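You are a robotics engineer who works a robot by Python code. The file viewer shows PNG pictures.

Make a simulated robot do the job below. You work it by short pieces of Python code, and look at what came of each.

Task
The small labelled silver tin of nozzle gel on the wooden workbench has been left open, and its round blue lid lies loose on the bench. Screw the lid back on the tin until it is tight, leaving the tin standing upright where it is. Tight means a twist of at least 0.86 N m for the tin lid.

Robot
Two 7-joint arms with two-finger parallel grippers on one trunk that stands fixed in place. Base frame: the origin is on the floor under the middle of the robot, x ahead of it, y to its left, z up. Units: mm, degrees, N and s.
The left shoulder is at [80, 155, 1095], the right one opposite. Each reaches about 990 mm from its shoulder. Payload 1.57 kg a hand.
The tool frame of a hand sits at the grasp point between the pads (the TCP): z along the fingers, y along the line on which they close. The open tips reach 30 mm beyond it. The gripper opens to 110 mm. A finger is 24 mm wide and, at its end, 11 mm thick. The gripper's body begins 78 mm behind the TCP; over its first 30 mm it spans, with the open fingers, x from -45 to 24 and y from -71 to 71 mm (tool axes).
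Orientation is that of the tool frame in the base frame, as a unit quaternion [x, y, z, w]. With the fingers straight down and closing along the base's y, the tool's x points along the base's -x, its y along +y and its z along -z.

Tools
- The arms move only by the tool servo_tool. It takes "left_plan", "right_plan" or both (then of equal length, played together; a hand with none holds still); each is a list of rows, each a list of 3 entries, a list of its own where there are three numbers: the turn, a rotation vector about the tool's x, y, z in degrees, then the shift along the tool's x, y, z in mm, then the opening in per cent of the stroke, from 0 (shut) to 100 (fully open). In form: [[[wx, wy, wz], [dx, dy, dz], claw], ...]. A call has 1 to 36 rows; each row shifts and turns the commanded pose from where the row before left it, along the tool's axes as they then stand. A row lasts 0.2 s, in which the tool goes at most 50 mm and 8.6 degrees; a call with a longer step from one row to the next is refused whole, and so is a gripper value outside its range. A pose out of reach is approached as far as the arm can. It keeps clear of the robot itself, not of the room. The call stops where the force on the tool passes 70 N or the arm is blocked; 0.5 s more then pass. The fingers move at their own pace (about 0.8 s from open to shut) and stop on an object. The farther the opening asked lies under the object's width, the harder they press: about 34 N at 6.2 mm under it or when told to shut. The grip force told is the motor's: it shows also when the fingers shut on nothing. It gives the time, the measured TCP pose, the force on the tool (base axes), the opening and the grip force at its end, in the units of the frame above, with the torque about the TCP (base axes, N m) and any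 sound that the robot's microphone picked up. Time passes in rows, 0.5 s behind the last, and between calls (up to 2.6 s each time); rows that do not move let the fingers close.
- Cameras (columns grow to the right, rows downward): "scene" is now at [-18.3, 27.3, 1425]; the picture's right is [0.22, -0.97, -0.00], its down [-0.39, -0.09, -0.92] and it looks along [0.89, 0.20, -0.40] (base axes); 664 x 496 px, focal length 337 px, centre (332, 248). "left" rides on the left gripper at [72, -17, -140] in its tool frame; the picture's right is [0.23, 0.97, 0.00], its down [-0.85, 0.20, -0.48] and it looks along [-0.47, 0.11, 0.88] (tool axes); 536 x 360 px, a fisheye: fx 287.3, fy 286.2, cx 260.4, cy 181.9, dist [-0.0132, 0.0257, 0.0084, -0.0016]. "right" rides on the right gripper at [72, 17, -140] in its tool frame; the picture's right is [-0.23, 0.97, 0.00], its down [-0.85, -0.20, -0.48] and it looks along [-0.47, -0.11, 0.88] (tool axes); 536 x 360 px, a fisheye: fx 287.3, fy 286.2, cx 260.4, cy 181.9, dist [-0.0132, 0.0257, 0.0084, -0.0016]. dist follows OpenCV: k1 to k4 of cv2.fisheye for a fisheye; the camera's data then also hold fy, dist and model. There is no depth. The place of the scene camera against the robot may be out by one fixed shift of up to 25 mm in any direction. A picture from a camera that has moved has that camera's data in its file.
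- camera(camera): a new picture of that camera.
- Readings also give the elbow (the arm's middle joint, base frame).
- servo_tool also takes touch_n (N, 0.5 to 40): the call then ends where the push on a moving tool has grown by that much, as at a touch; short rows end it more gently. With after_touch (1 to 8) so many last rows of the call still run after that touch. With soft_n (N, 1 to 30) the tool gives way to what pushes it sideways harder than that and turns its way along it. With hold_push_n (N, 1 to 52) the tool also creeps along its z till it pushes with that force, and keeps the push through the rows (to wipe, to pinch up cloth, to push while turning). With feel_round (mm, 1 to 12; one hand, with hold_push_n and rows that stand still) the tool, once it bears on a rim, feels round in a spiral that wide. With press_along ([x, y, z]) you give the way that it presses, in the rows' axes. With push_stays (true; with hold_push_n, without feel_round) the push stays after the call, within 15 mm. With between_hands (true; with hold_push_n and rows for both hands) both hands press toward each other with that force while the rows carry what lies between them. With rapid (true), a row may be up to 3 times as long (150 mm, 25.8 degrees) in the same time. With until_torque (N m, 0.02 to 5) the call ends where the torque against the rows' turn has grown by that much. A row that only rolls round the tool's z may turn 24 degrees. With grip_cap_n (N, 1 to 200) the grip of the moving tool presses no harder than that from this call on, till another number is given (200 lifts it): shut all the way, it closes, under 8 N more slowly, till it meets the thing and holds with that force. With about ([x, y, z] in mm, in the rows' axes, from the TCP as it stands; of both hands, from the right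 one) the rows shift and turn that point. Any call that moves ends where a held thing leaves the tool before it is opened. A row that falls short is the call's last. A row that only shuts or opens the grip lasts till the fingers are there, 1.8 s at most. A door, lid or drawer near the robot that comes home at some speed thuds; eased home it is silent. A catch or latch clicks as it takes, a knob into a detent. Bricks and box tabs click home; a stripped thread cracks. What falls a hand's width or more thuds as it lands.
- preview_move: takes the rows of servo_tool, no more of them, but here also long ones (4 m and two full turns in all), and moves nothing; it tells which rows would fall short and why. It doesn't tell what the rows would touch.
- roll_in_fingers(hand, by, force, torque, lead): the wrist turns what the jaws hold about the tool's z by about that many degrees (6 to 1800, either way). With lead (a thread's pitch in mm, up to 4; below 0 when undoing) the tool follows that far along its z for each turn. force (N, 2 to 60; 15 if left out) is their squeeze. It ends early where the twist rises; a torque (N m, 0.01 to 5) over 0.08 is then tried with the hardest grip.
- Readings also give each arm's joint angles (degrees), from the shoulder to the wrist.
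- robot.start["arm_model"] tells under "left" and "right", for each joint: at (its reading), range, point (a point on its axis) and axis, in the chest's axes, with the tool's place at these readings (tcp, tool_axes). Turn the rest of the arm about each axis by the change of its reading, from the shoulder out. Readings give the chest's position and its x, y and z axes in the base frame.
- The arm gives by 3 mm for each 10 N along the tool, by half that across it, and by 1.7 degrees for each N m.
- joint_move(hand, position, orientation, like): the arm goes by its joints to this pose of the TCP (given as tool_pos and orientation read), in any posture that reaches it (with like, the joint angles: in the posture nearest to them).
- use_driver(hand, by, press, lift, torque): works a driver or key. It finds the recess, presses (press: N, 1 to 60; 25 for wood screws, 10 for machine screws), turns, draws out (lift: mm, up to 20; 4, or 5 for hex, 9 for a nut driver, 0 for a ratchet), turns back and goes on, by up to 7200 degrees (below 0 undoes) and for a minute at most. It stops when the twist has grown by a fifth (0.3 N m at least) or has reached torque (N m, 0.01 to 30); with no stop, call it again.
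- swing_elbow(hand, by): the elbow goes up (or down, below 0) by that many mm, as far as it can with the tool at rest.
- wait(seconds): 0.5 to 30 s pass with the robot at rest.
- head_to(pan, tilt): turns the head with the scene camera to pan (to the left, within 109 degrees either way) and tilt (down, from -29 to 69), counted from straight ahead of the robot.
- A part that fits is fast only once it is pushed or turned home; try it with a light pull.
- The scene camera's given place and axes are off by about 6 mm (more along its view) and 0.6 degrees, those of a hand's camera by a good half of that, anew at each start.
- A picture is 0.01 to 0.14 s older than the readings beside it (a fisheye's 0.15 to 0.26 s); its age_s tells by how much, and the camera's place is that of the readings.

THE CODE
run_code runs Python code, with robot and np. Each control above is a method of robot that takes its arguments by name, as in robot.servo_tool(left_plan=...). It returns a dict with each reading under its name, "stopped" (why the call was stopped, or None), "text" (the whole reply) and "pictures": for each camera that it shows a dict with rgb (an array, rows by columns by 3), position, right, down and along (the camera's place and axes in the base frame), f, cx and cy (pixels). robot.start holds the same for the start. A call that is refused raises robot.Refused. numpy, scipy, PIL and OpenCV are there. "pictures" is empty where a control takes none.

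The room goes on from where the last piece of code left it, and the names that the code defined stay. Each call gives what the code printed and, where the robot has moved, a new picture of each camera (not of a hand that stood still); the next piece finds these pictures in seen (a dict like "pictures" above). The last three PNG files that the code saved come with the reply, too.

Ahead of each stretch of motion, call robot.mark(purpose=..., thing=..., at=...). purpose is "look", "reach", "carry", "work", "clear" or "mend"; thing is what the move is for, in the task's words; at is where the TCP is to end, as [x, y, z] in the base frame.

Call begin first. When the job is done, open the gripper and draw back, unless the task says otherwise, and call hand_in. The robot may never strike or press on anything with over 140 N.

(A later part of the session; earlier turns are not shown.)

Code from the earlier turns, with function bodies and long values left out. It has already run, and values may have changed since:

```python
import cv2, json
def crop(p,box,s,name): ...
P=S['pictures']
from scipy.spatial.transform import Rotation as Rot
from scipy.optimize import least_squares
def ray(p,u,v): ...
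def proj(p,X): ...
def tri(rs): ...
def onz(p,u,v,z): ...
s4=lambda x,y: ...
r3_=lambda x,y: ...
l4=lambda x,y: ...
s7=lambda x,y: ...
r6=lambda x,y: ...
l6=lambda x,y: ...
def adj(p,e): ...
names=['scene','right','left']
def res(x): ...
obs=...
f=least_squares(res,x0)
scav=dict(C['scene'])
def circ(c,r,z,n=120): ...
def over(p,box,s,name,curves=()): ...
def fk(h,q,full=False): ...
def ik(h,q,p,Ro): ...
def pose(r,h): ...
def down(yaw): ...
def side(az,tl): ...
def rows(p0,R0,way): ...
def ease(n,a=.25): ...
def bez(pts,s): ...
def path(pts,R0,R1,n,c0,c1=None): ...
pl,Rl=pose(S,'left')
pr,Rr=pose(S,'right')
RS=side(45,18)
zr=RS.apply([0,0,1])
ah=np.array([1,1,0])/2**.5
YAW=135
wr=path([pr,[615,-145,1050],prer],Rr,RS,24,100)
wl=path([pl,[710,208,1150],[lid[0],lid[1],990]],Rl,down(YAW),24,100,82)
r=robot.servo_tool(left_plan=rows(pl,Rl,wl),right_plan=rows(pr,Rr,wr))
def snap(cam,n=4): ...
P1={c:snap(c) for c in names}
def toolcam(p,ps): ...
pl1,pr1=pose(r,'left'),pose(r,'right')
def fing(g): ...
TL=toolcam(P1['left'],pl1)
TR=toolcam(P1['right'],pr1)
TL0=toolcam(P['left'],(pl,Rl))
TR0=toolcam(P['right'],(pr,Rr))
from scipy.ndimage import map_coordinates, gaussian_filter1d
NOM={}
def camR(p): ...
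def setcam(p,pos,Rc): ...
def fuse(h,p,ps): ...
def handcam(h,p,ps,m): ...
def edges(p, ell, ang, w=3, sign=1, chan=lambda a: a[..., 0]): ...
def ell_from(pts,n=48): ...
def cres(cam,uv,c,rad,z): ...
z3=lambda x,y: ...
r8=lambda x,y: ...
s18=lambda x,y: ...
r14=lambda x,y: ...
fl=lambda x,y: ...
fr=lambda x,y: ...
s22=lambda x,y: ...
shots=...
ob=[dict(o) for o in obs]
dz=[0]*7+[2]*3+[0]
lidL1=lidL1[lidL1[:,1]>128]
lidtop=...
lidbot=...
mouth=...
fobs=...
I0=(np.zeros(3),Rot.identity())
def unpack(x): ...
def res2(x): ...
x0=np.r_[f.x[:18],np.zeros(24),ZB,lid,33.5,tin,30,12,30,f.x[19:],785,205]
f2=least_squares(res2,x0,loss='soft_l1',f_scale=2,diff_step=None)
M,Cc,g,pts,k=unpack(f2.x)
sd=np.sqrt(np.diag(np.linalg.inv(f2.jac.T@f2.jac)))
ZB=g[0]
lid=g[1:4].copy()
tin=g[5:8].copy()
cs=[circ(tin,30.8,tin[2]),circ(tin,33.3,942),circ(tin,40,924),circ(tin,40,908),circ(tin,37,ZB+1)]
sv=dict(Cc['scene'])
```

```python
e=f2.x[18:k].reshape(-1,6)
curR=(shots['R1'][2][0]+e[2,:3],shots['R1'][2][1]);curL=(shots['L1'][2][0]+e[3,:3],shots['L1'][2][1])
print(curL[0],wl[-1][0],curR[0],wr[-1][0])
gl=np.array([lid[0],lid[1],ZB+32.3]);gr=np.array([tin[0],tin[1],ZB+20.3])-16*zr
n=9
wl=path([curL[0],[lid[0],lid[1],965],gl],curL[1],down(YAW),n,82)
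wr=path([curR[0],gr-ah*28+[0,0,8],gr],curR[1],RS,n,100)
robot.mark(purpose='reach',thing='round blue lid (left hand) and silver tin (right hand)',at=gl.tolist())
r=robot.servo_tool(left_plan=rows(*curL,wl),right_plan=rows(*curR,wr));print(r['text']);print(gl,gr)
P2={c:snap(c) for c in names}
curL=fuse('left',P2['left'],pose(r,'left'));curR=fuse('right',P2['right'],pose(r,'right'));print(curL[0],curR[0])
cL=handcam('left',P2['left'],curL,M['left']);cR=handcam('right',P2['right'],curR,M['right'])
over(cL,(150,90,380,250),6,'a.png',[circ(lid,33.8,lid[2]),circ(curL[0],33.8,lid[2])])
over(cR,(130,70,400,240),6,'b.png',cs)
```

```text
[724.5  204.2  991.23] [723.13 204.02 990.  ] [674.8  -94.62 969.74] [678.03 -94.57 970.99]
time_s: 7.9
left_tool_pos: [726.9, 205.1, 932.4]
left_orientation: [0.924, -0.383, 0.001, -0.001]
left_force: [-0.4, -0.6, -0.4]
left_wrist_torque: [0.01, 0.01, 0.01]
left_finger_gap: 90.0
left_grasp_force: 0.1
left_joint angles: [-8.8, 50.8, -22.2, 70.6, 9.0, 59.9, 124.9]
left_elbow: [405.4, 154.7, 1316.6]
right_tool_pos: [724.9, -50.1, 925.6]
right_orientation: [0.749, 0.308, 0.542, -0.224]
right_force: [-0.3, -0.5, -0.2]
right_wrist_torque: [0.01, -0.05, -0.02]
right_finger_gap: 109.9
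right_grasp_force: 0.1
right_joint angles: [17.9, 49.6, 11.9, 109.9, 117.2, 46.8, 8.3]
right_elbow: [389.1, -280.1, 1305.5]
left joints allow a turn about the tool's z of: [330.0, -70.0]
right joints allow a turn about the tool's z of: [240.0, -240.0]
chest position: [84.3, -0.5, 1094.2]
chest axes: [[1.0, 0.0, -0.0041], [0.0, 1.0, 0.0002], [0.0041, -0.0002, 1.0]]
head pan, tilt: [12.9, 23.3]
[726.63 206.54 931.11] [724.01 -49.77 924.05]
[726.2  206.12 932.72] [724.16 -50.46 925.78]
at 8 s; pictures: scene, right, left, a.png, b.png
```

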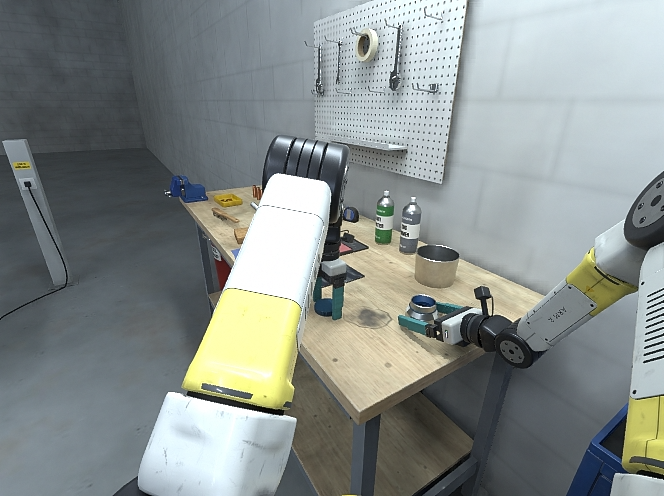

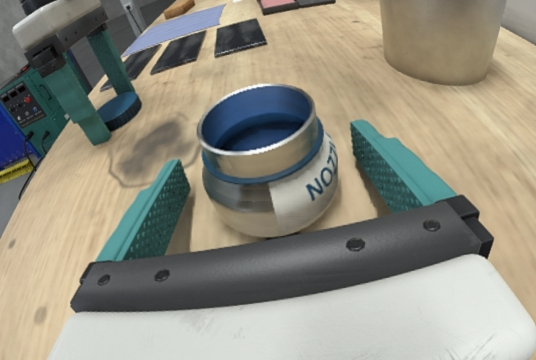

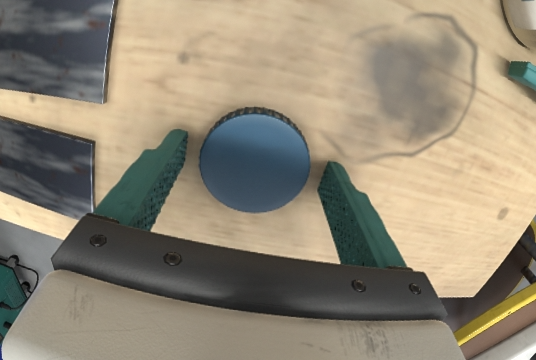

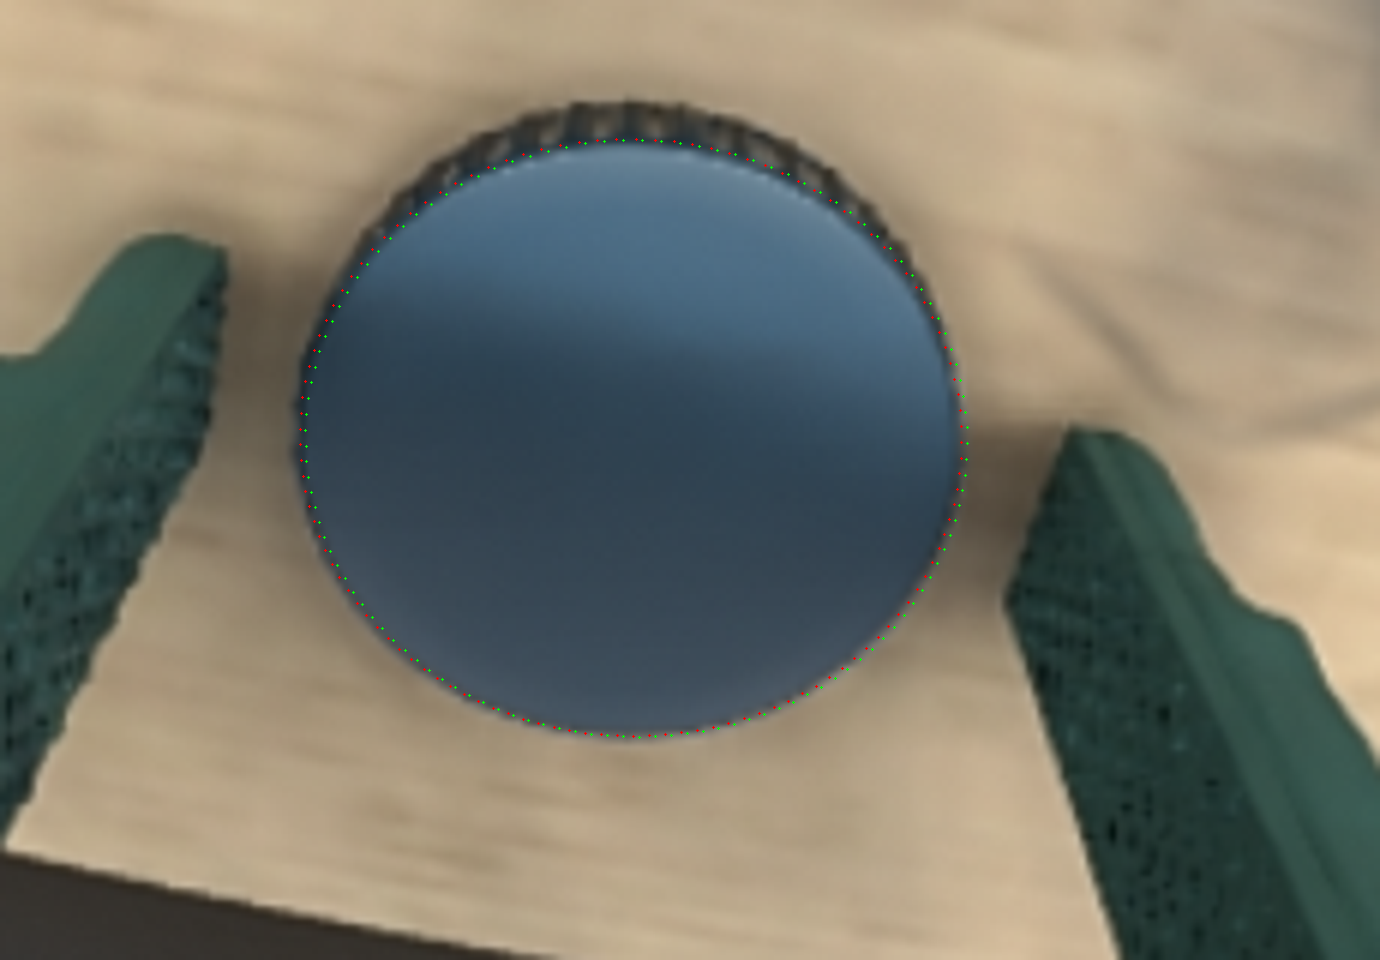

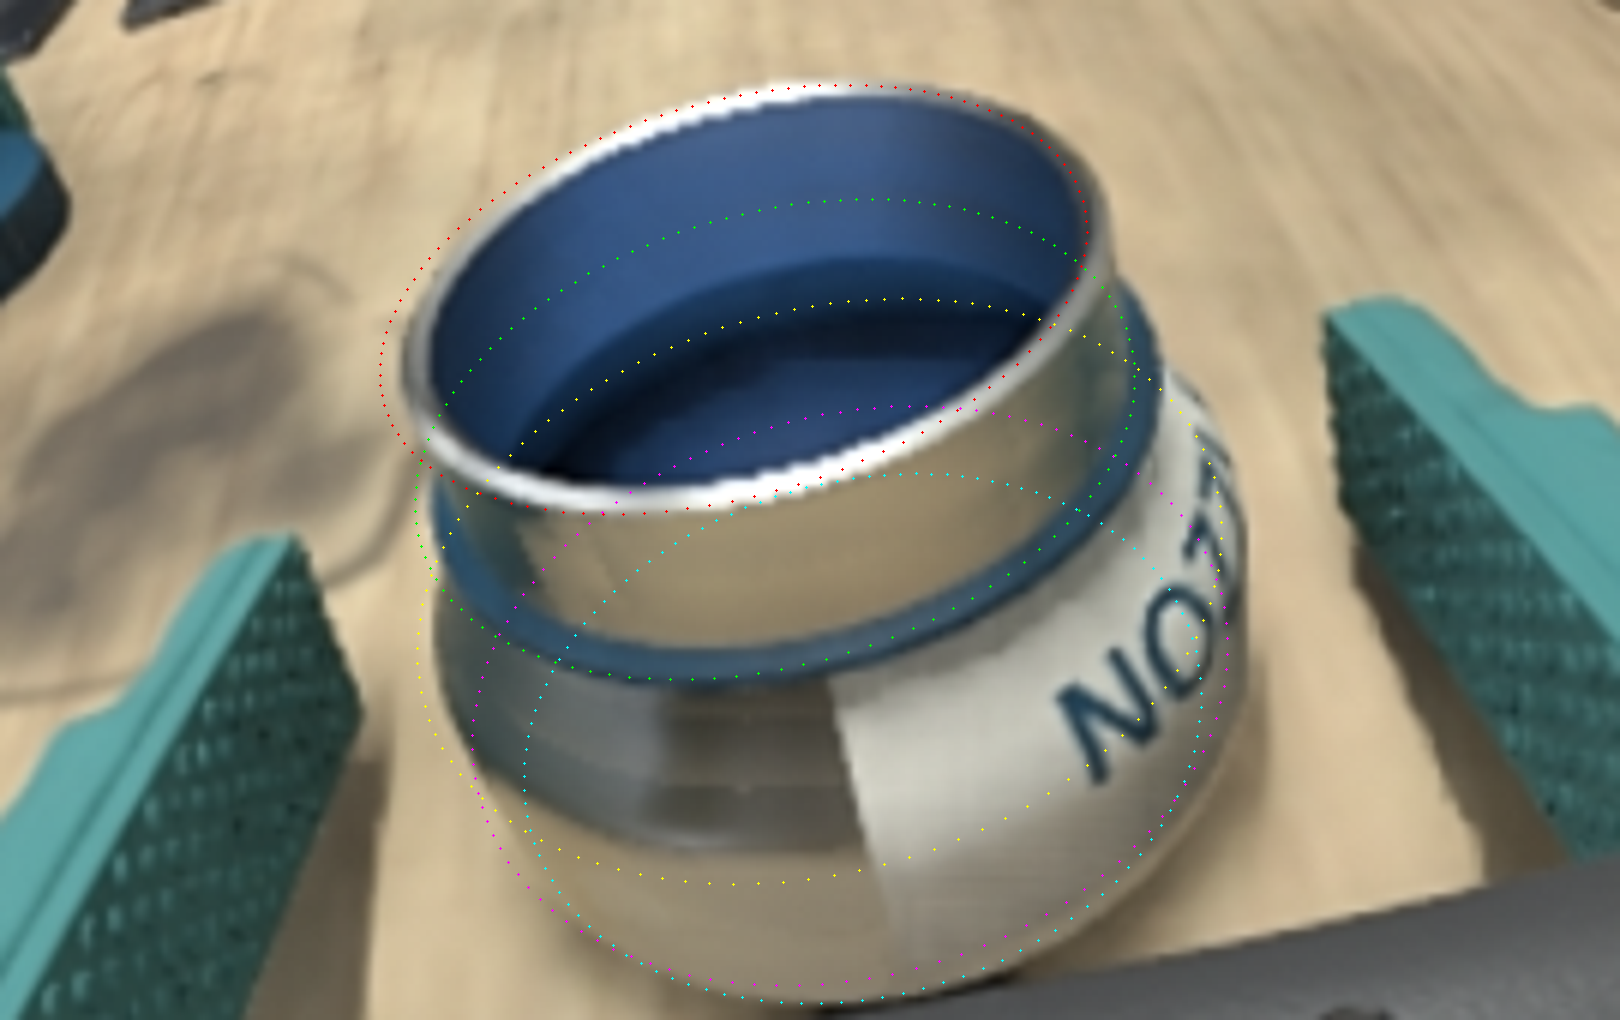

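```python
r2=r
robot.mark(purpose='reach',thing='round blue lid (left hand) and silver tin (right hand)',at=gl.tolist())
dr=curR[1].inv().apply([0,0,-1.5])+[0,1.3,0]
Z=[0,0,0]
r=robot.servo_tool(left_plan=[[Z,[0,-.5,1.0],72],[Z,Z,0],[Z,Z,0],[Z,Z,0]],right_plan=[[Z,dr.tolist(),85],[Z,Z,0],[Z,Z,0],[Z,Z,0]]);print(r['text'])
P3={c:snap(c) for c in names};r3=r
curL=fuse('left',P3['left'],pose(r,'left'));curR=fuse('right',P3['right'],pose(r,'right'));print(curL[0],curR[0])
cL=handcam('left',P3['left'],curL,M['left']);cR=handcam('right',P3['right'],curR,M['right'])
over(cL,(150,90,380,250),6,'a.png',[circ(lid,33.8,lid[2]),circ(curL[0],33.8,lid[2])])
over(cR,(130,70,400,240),6,'b.png',cs)
```

```text
time_s: 9.2
left_tool_pos: [727.2, 205.5, 932.0]
left_orientation: [0.925, -0.379, 0.0, 0.002]
left_force: [0.1, -0.2, -0.6]
left_mean force: [-0.1, -0.29, -0.12]
left_wrist_torque: [-0.01, -0.06, -0.02]
left_finger_gap: 67.3
left_grasp_force: 34.0
left_joint angles: [-8.5, 50.9, -22.1, 70.3, 9.4, 60.2, 125.0]
left_elbow: [404.9, 155.3, 1314.8]
right_tool_pos: [726.6, -51.0, 924.3]
right_orientation: [0.75, 0.307, 0.541, -0.224]
right_force: [0.3, -1.2, 0.7]
right_mean force: [0.12, -0.98, 0.1]
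right_wrist_torque: [0.01, -0.05, -0.03]
right_finger_gap: 78.7
right_grasp_force: 34.1
right_joint angles: [17.9, 49.8, 11.9, 109.6, 117.1, 46.7, 8.5]
right_elbow: [394.2, -283.2, 1303.9]
left joints allow a turn about the tool's z of: [330.0, -70.0]
right joints allow a turn about the tool's z of: [240.0, -240.0]
chest position: [84.3, -0.6, 1094.2]
chest axes: [[1.0, 0.0, -0.0041], [0.0, 1.0, 0.0002], [0.0041, -0.0002, 1.0]]
head pan, tilt: [12.9, 23.3]
[726.46 206.02 932.31] [725.81 -51.33 924.38]
at 9 s; pictures: scene, right, left, a.png, b.png
```

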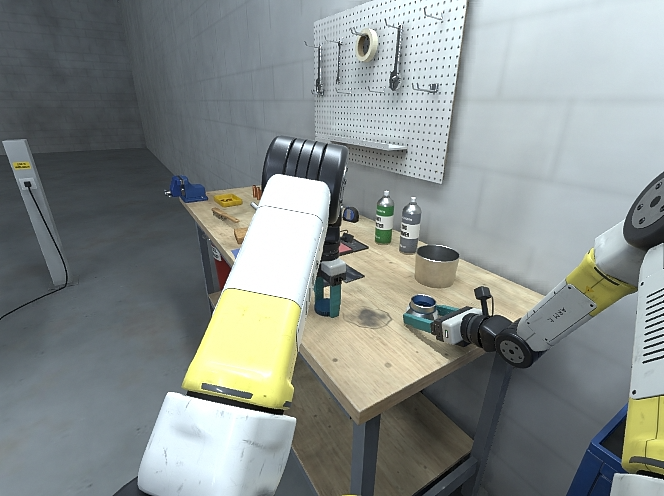

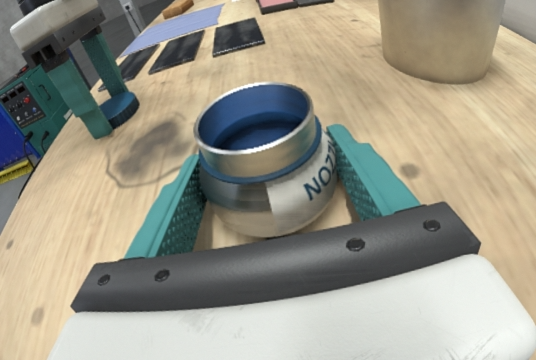

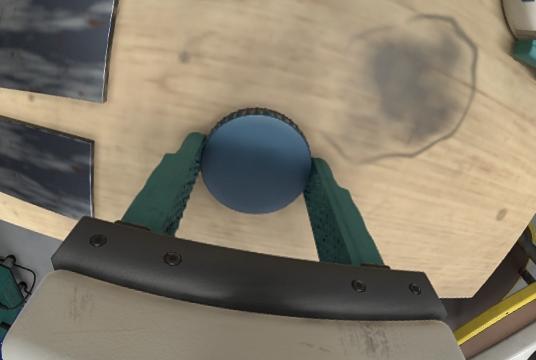

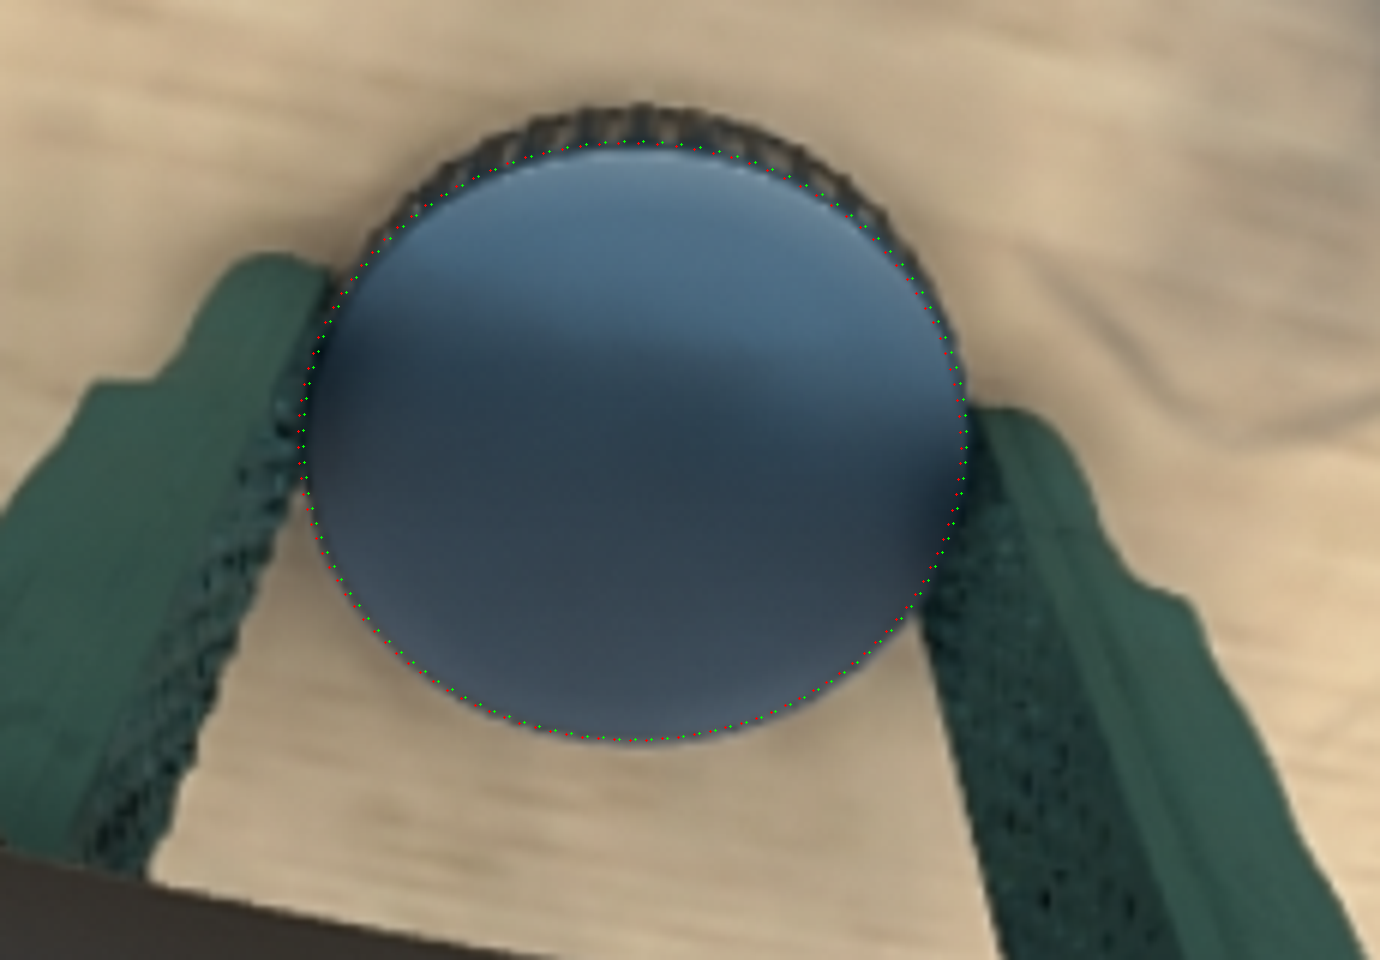

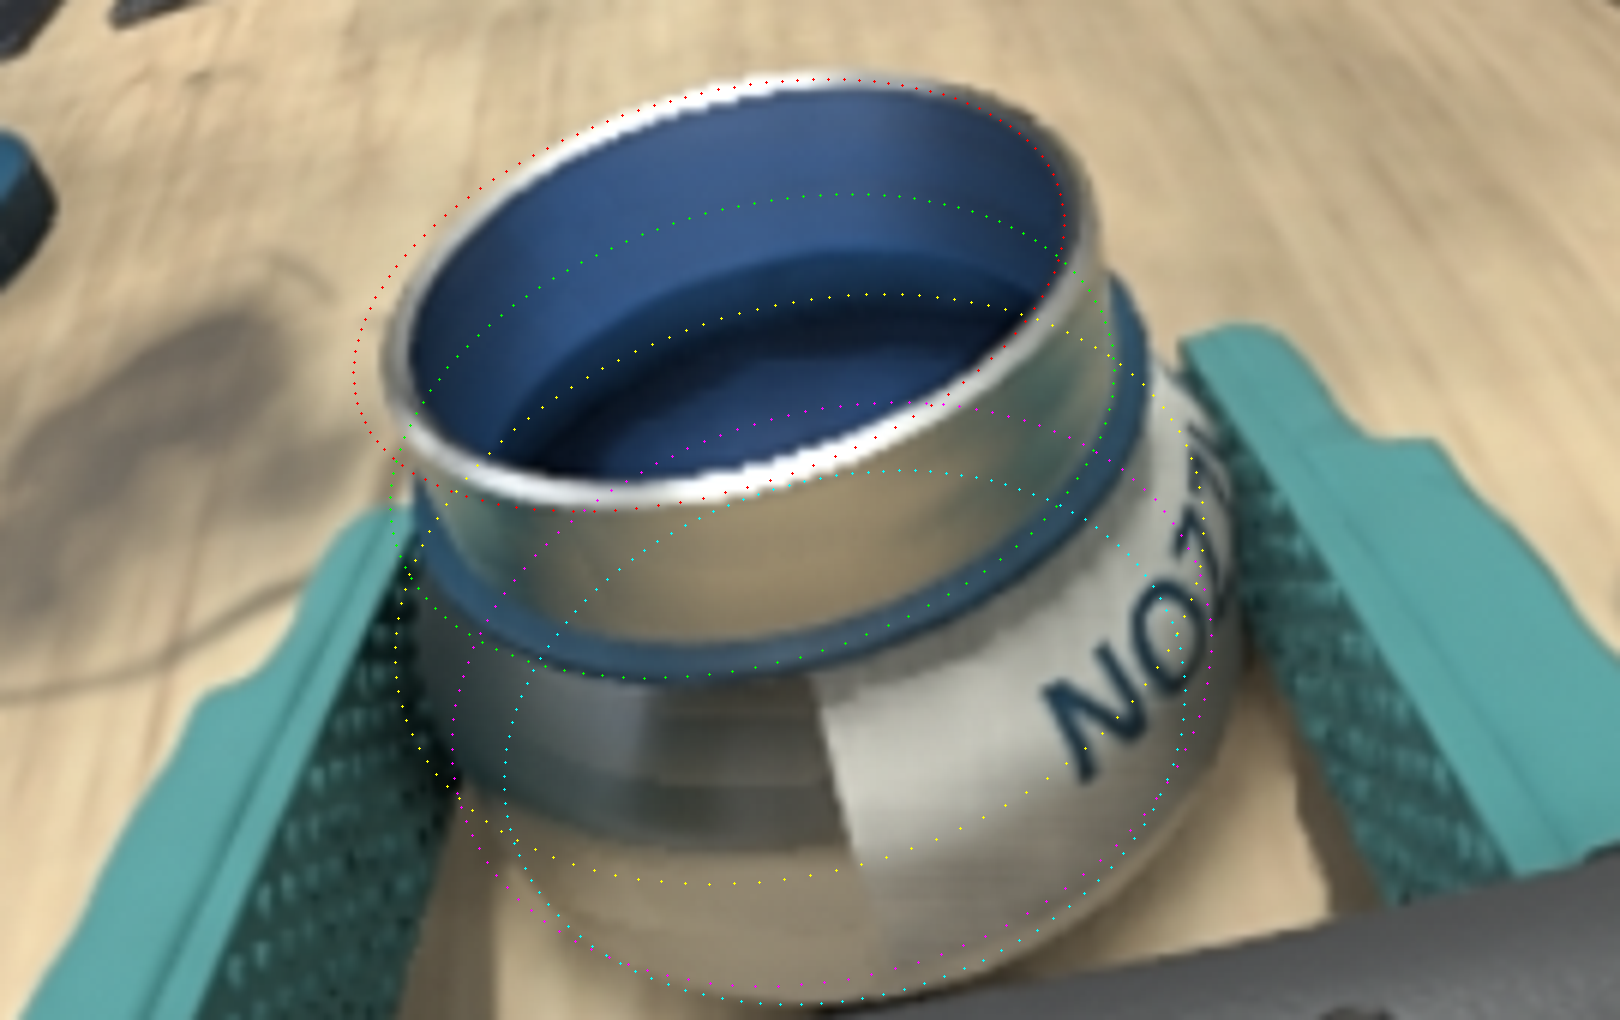

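```python
b6=lambda x,y:(130+x/6-.5,70+y/6-.5)
m3=[b6(*a) for a in[(382,360),(410,280),(500,182),(600,122),(700,87),(830,70),(950,84),(1050,135),(1099,225),(1050,335),(930,428),(800,482),(650,508),(520,495),(420,445)]]
ft=least_squares(lambda x:cres(cR,m3,x[:2],30.85,x[2]),tin);print(ft.x,ft.fun)
tin3=ft.x
hov=np.array([tin3[0],tin3[1],1008.])
wl=path([curL[0],curL[0]+[0,0,110],[735,20,1045],hov],curL[1],down(YAW),14,0)
print(np.array([w[0] for w in wl]).round(0))
robot.mark(purpose='carry',thing='round blue lid',at=[float(tin3[0]),float(tin3[1]),985.])
r=robot.servo_tool(left_plan=rows(*curL,wl));print(r['text'])
P4={c:snap(c) for c in names};r4=r
L3,R3=curL,curR
curL=fuse('left',P4['left'],pose(r,'left'));curR=fuse('right',P4['right'],pose(r,'right'));print(curL[0],curR[0])
cL=handcam('left',P4['left'],curL,M['left']);cR=handcam('right',P4['right'],curR,M['right'])
cs=[circ(tin3,30.85,tin3[2]),circ(tin3,33.6,942),circ(curL[0],33.8,curL[0][2]-20),circ(curL[0],33.8,curL[0][2]-33.4)]
over(cL,(150,70,380,230),6,'a.png',cs)
over(cR,(130,0,400,200),6,'b.png',cs)
```

```text
[736.17 -41.57 957.73] [ 0.26  0.31 -0.49 -0.99 -1.02 -0.52  0.27  1.2   0.19 -0.24 -0.49 -0.63 -0.44  0.31  0.64]
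[[ 726.  206.  937.]
 [ 727.  204.  949.]
 [ 727.  198.  968.]
 [ 727.  183.  989.]
 [ 728.  161. 1006.]
 [ 730.  135. 1018.]
 [ 731.  105. 1025.]
 [ 732.   74. 1029.]
 [ 733.   43. 1029.]
 [ 735.   13. 1026.]
 [ 735.  -14. 1020.]
 [ 736.  -31. 1014.]
 [ 736.  -39. 1009.]
 [ 736.  -42. 1008.]]
time_s: 12.9
left_tool_pos: [735.1, -42.4, 1006.6]
left_orientation: [0.924, -0.383, 0.002, -0.002]
left_force: [-0.4, -0.4, 0.1]
left_wrist_torque: [0.0, -0.01, 0.02]
left_finger_gap: 67.3
left_grasp_force: 34.0
left_joint angles: [-28.0, 56.2, -22.4, 53.3, 9.8, 74.7, 147.0]
left_elbow: [391.3, 37.4, 1307.1]
right_tool_pos: [726.6, -51.3, 924.3]
right_orientation: [0.75, 0.307, 0.541, -0.224]
right_force: [-0.1, 0.1, -0.3]
right_wrist_torque: [-0.02, -0.02, 0.02]
right_finger_gap: 78.7
right_grasp_force: 34.2
right_joint angles: [17.9, 49.8, 11.9, 109.6, 117.0, 46.6, 8.6]
right_elbow: [394.2, -283.2, 1303.9]
left joints allow a turn about the tool's z of: [340.0, -30.0]
chest position: [84.8, -2.3, 1094.0]
chest axes: [[1.0, 0.0, -0.0041], [0.0, 1.0, 0.0008], [0.0041, -0.0008, 1.0]]
head pan, tilt: [12.9, 23.3]
[ 735.03  -41.28 1006.62] [725.83 -51.66 924.38]
at 13 s; pictures: scene, left, a.png, b.png
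```

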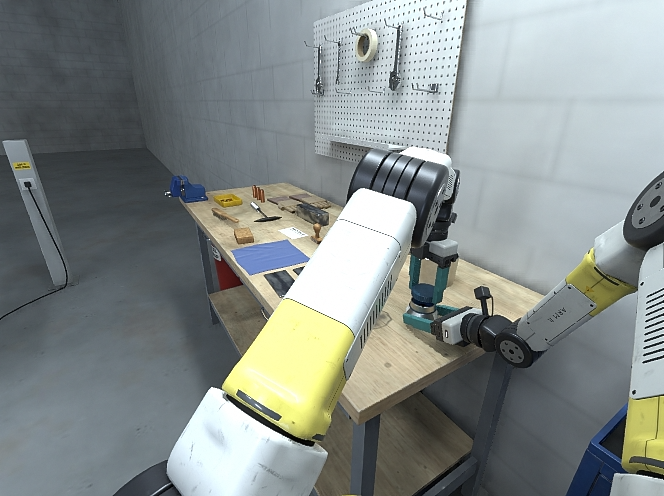

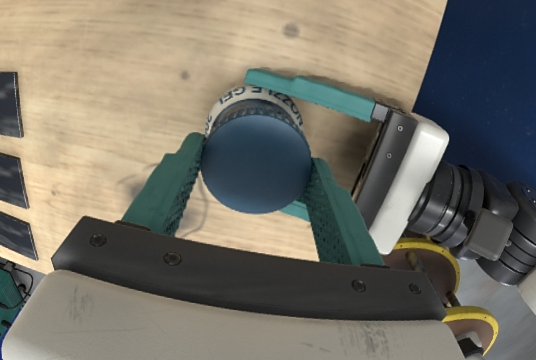

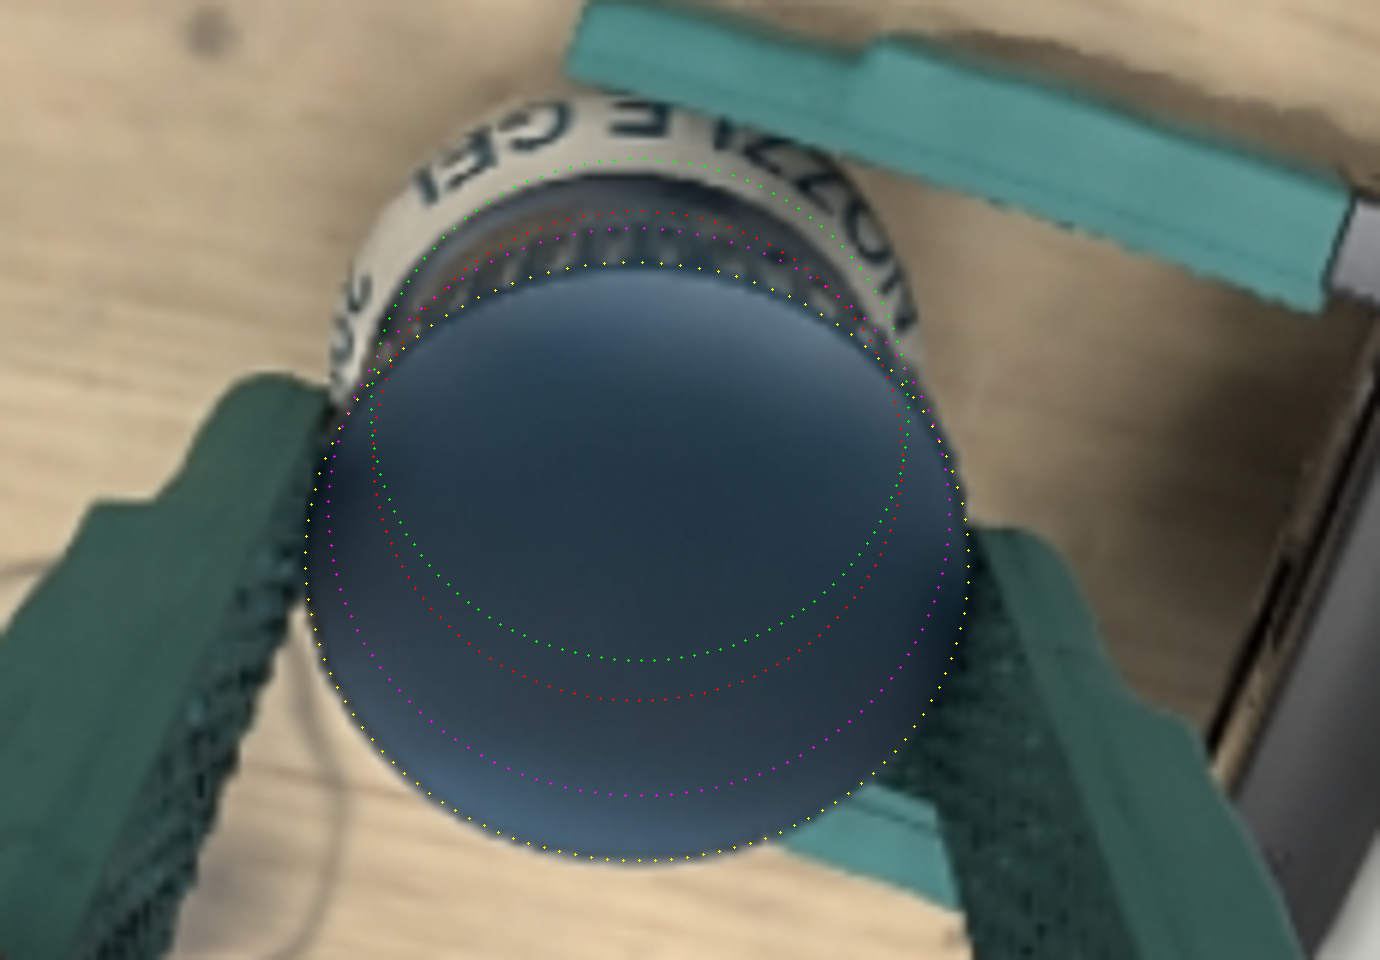

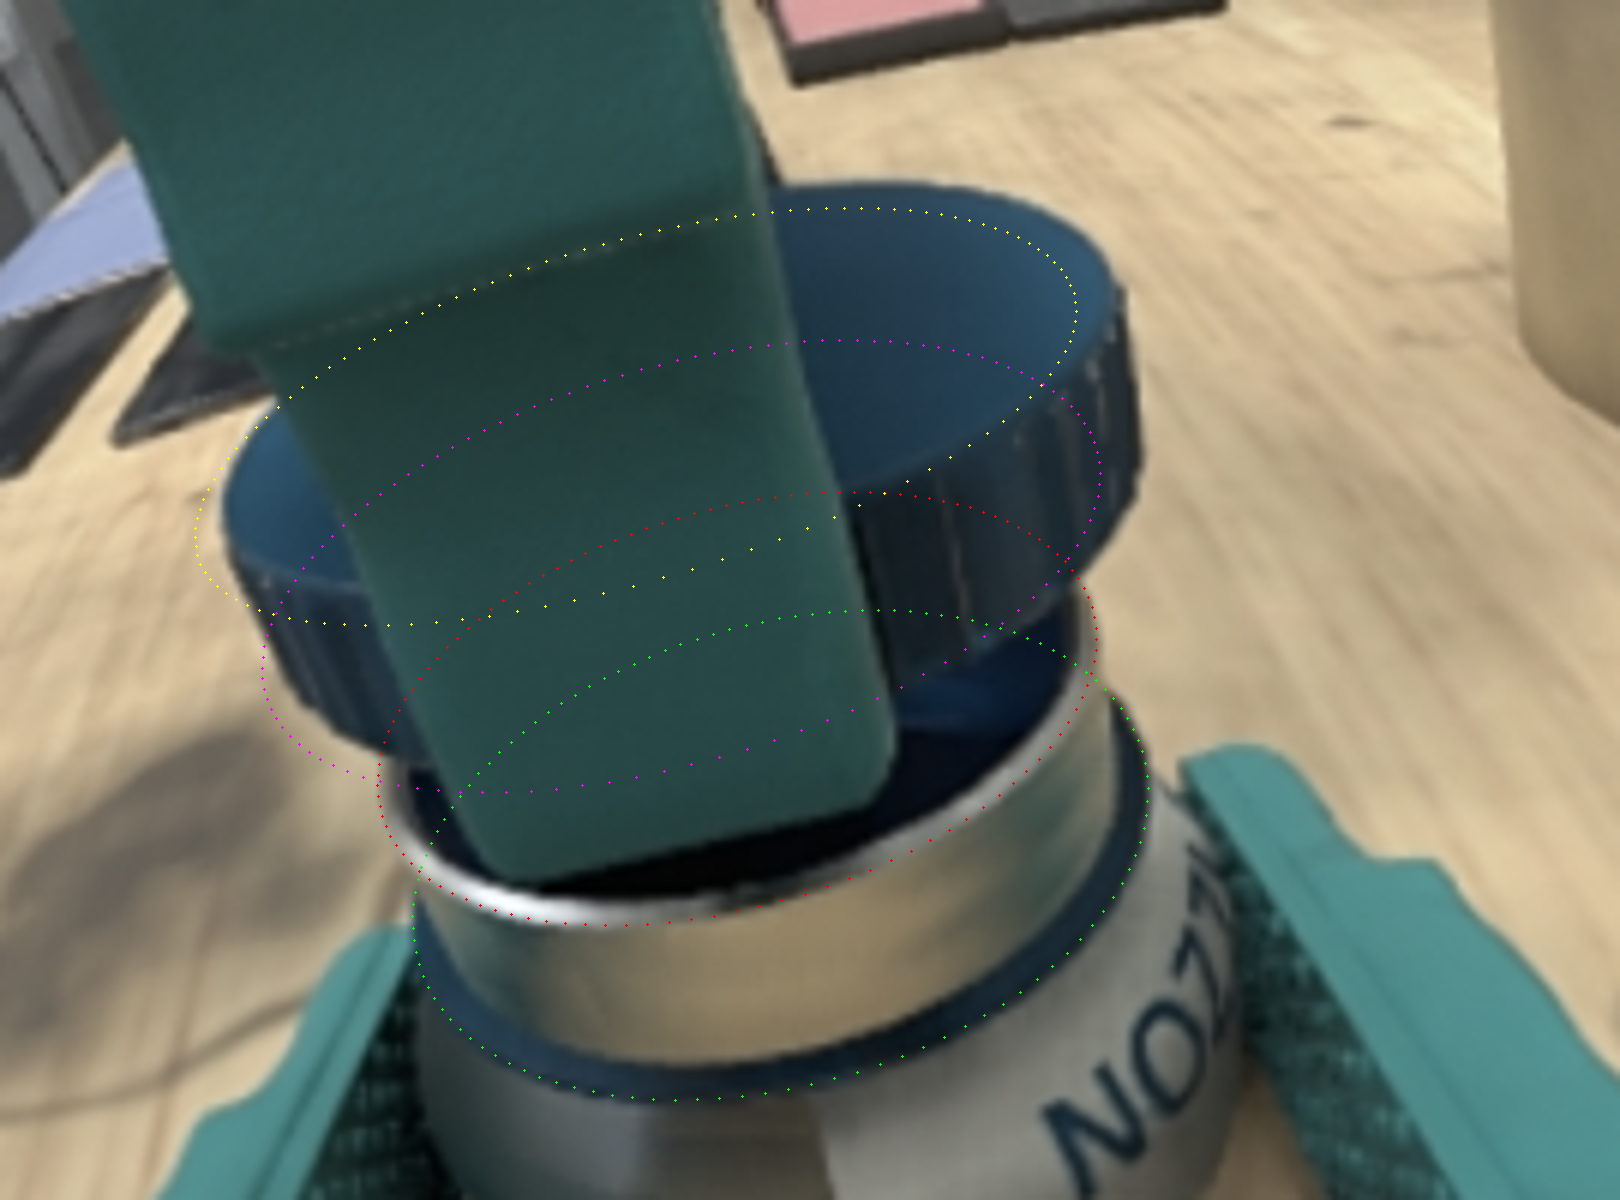

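```python
c6=lambda x,y:(130+x/6-.5,y/6-.5); a6=lambda x,y:(150+x/6-.5,70+y/6-.5)
top=[c6(*a) for a in[(222,515),(240,447),(272,402),(790,184),(870,180),(960,186),(1050,212),(1105,258),(1121,300),(260,572),(350,592),(860,485),(960,447),(1060,388)]]
bot=[c6(*a) for a in[(300,700),(360,745),(420,763),(910,680),(1000,635),(1075,582),(1130,510),(1143,455)]]
fa=least_squares(lambda x:np.r_[cres(cR,top,x[:2],x[4],x[2]),cres(cR,bot,x[:2],x[4],x[2]-x[3]),(x[4]-34)/.1],[736,-42,987,13.4,34]);print('lid in R',fa.x,fa.fun)
ringR=[c6(*a) for a in[(413,910),(450,1010),(540,1075),(680,1103),(800,1092),(950,1040),(1070,955),(1135,860),(1148,780),(1130,715)]]
fb=least_squares(lambda x:cres(cR,ringR,tin3[:2],x[0],x[1]),[33.6,942]);print('ring',fb.x,fb.fun)
ringL=[a6(*a) for a in[(370,360),(400,290),(450,235),(530,190),(630,172),(720,183),(800,225),(860,290),(888,345)]]
fc=least_squares(lambda x:cres(cL,ringL,x[:2],fb.x[0],fb.x[1]),tin3[:2]);print('tin in L',fc.x,fc.fun)
el=edges(P4['left'],proj(cL,circ(curL[0],33.8,curL[0][2]-20,49)[:-1]),range(48));el=el[(el[:,1]>185)&(el[:,0]<280)]
tl=np.r_[el,[a6(640,266),a6(520,287),a6(780,304),a6(968,540),a6(305,560)]]
fd=least_squares(lambda x:cres(cL,tl,x[:2],33.8,x[2]),[735,-41,986]);print('lid in L',fd.x,fd.fun)
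print('offset lid-tin R',fa.x[:2]-tin3[:2],'L',fd.x[:2]-fc.x)
over(cR,(130,0,400,200),6,'b.png',[circ(fa.x,fa.x[4],fa.x[2]),circ(fa.x,fa.x[4],fa.x[2]-fa.x[3]),circ(tin3,fa.x[4],fa.x[2])])
over(cL,(190,80,320,150),12,'a.png',[circ(fc.x,*fb.x)])
```

```text
lid in R [736.71 -43.83 988.54  13.88  34.  ] [ 0.7   0.21 -0.46 -0.62 -0.39 -0.1   0.54  1.09 -0.53 -0.42 -0.03  1.15 -0.08 -0.88 -0.34 -0.05  0.03  0.43  0.03 -0.37 -0.15 -0.18  0.  ]
ring [ 33.64 941.78] [-0.17  1.06  0.63 -0.12 -0.39 -0.39 -0.2   0.04  0.01 -0.7 ]
tin in L [735.55 -39.97] [-0.2  -0.28 -0.03  0.3   0.35 -0.21 -0.17 -0.01 -0.16]
lid in L [734.62 -40.85 986.81] [-0.26  0.01  0.07  0.12 -0.15 -0.32  0.28  0.08  0.27  0.05  0.02  0.18 -0.27 -0.45  0.03  0.71 -0.38  0.05]
offset lid-tin R [ 0.54 -2.26] L [-0.94 -0.88]
at 13 s; pictures: b.png, a.png
```

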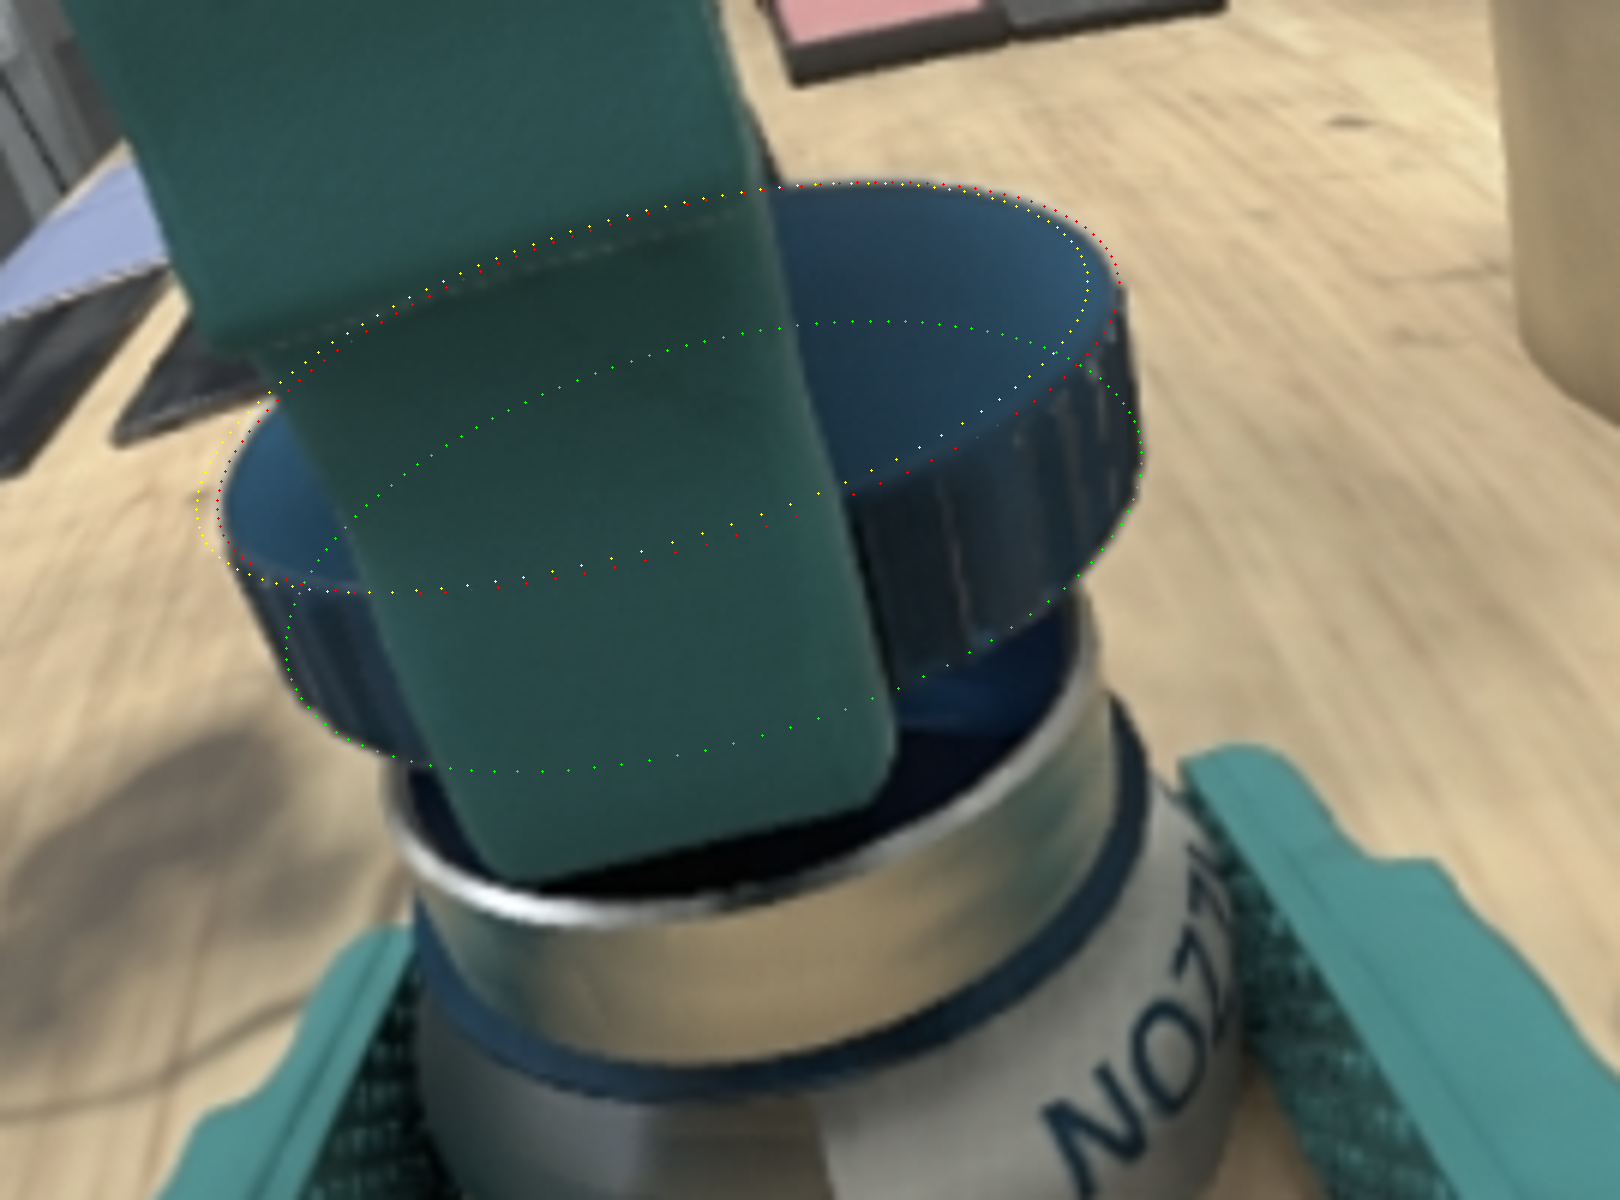

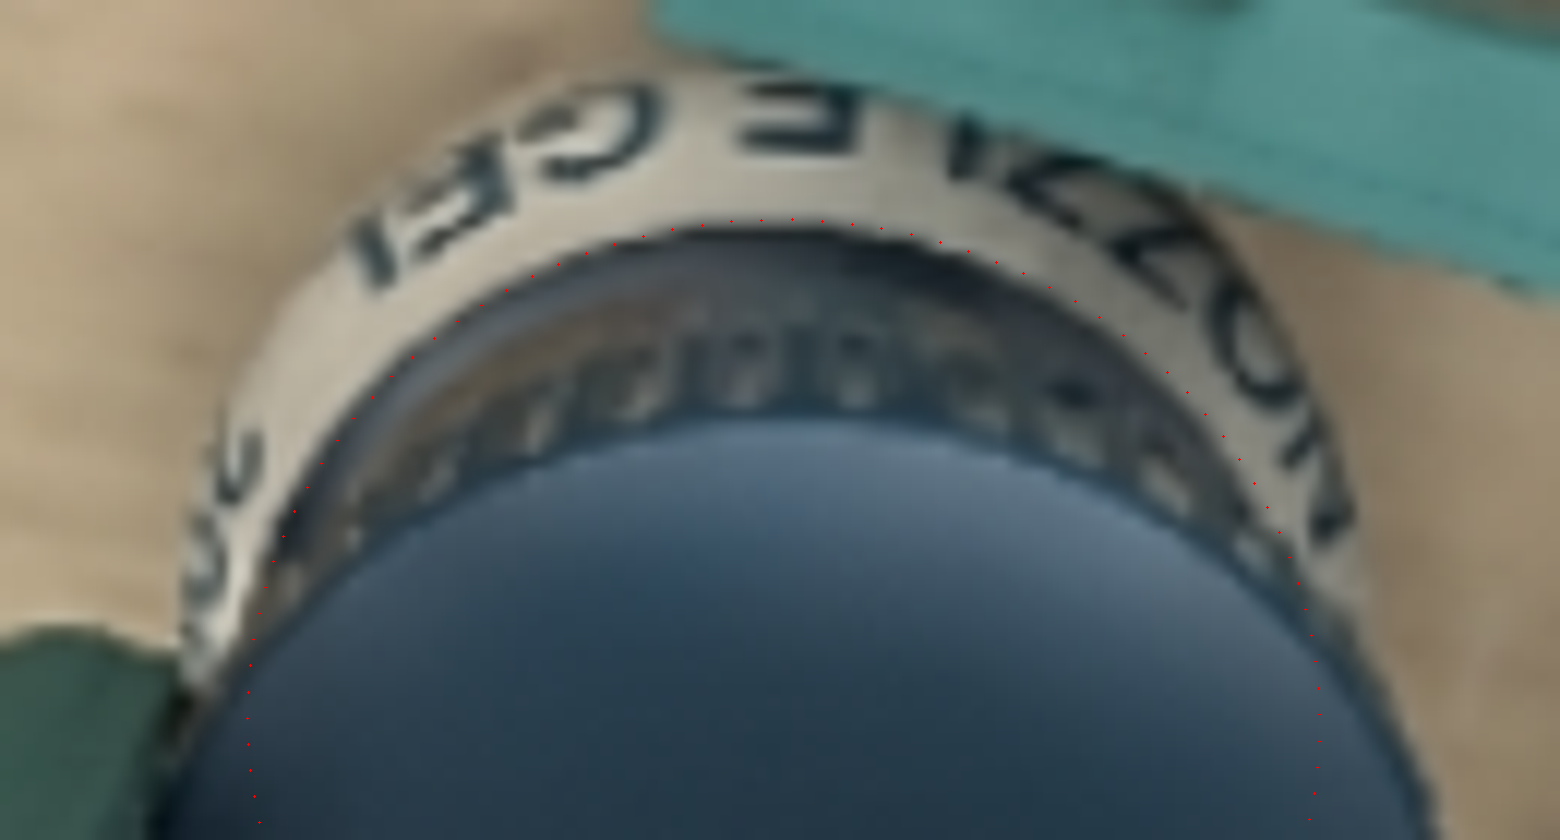

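```python
tg=curL[0]+[-.3,2.1,-14]
wl=path([curL[0],curL[0]+[-.3,2.1,-5],tg],curL[1],curL[1],4,0)
robot.mark(purpose='carry',thing='round blue lid',at=[float(tg[0]),float(tg[1]),983.])
r=robot.servo_tool(left_plan=rows(*curL,wl));print(r['text'])
def look():
    global PP,curL,cL,cR
    PP={c:snap(c) for c in names}
    curL=fuse('left',PP['left'],pose(r,'left'));print(curL[0],'tool z',curL[1].apply([0,0,1])*57.3)
    cL=handcam('left',PP['left'],curL,M['left']);cR=handcam('right',PP['right'],R3,M['right'])
look()
z=curL[0][2]-18.1
over(cR,(130,30,400,230),6,'b.png',[circ(tin3,34,z),circ(tin3,34,z-13.9),circ(tin3,*fb.x)])
over(cL,(190,80,320,150),12,'a.png',[circ(curL[0]+[-.4,.4,0],*fb.x)])
```

```text
time_s: 14.1
left_tool_pos: [736.2, -37.7, 991.6]
left_orientation: [0.924, -0.383, 0.002, -0.002]
left_force: [0.2, 0.1, -0.3]
left_wrist_torque: [0.01, -0.01, 0.0]
left_finger_gap: 67.3
left_grasp_force: 33.8
left_joint angles: [-27.9, 56.5, -22.3, 55.3, 9.9, 72.5, 146.6]
left_elbow: [394.9, 34.4, 1301.9]
right_tool_pos: [726.6, -51.3, 924.3]
right_orientation: [0.75, 0.308, 0.541, -0.225]
right_force: [0.6, 0.2, -0.8]
right_wrist_torque: [-0.04, -0.05, -0.03]
right_finger_gap: 78.7
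right_grasp_force: 33.9
right_joint angles: [17.9, 49.8, 11.9, 109.6, 117.1, 46.6, 8.6]
right_elbow: [394.2, -283.2, 1303.9]
left joints allow a turn about the tool's z of: [350.0, -30.0]
chest position: [84.8, -2.3, 1094.0]
chest axes: [[1.0, 0.0, -0.0041], [0.0, 1.0, 0.0008], [0.0041, -0.0008, 1.0]]
head pan, tilt: [12.9, 23.3]
[734.98 -37.48 991.55] tool z [  0.27   0.12 -57.3 ]
at 14 s; pictures: scene, left, b.png, a.png
```

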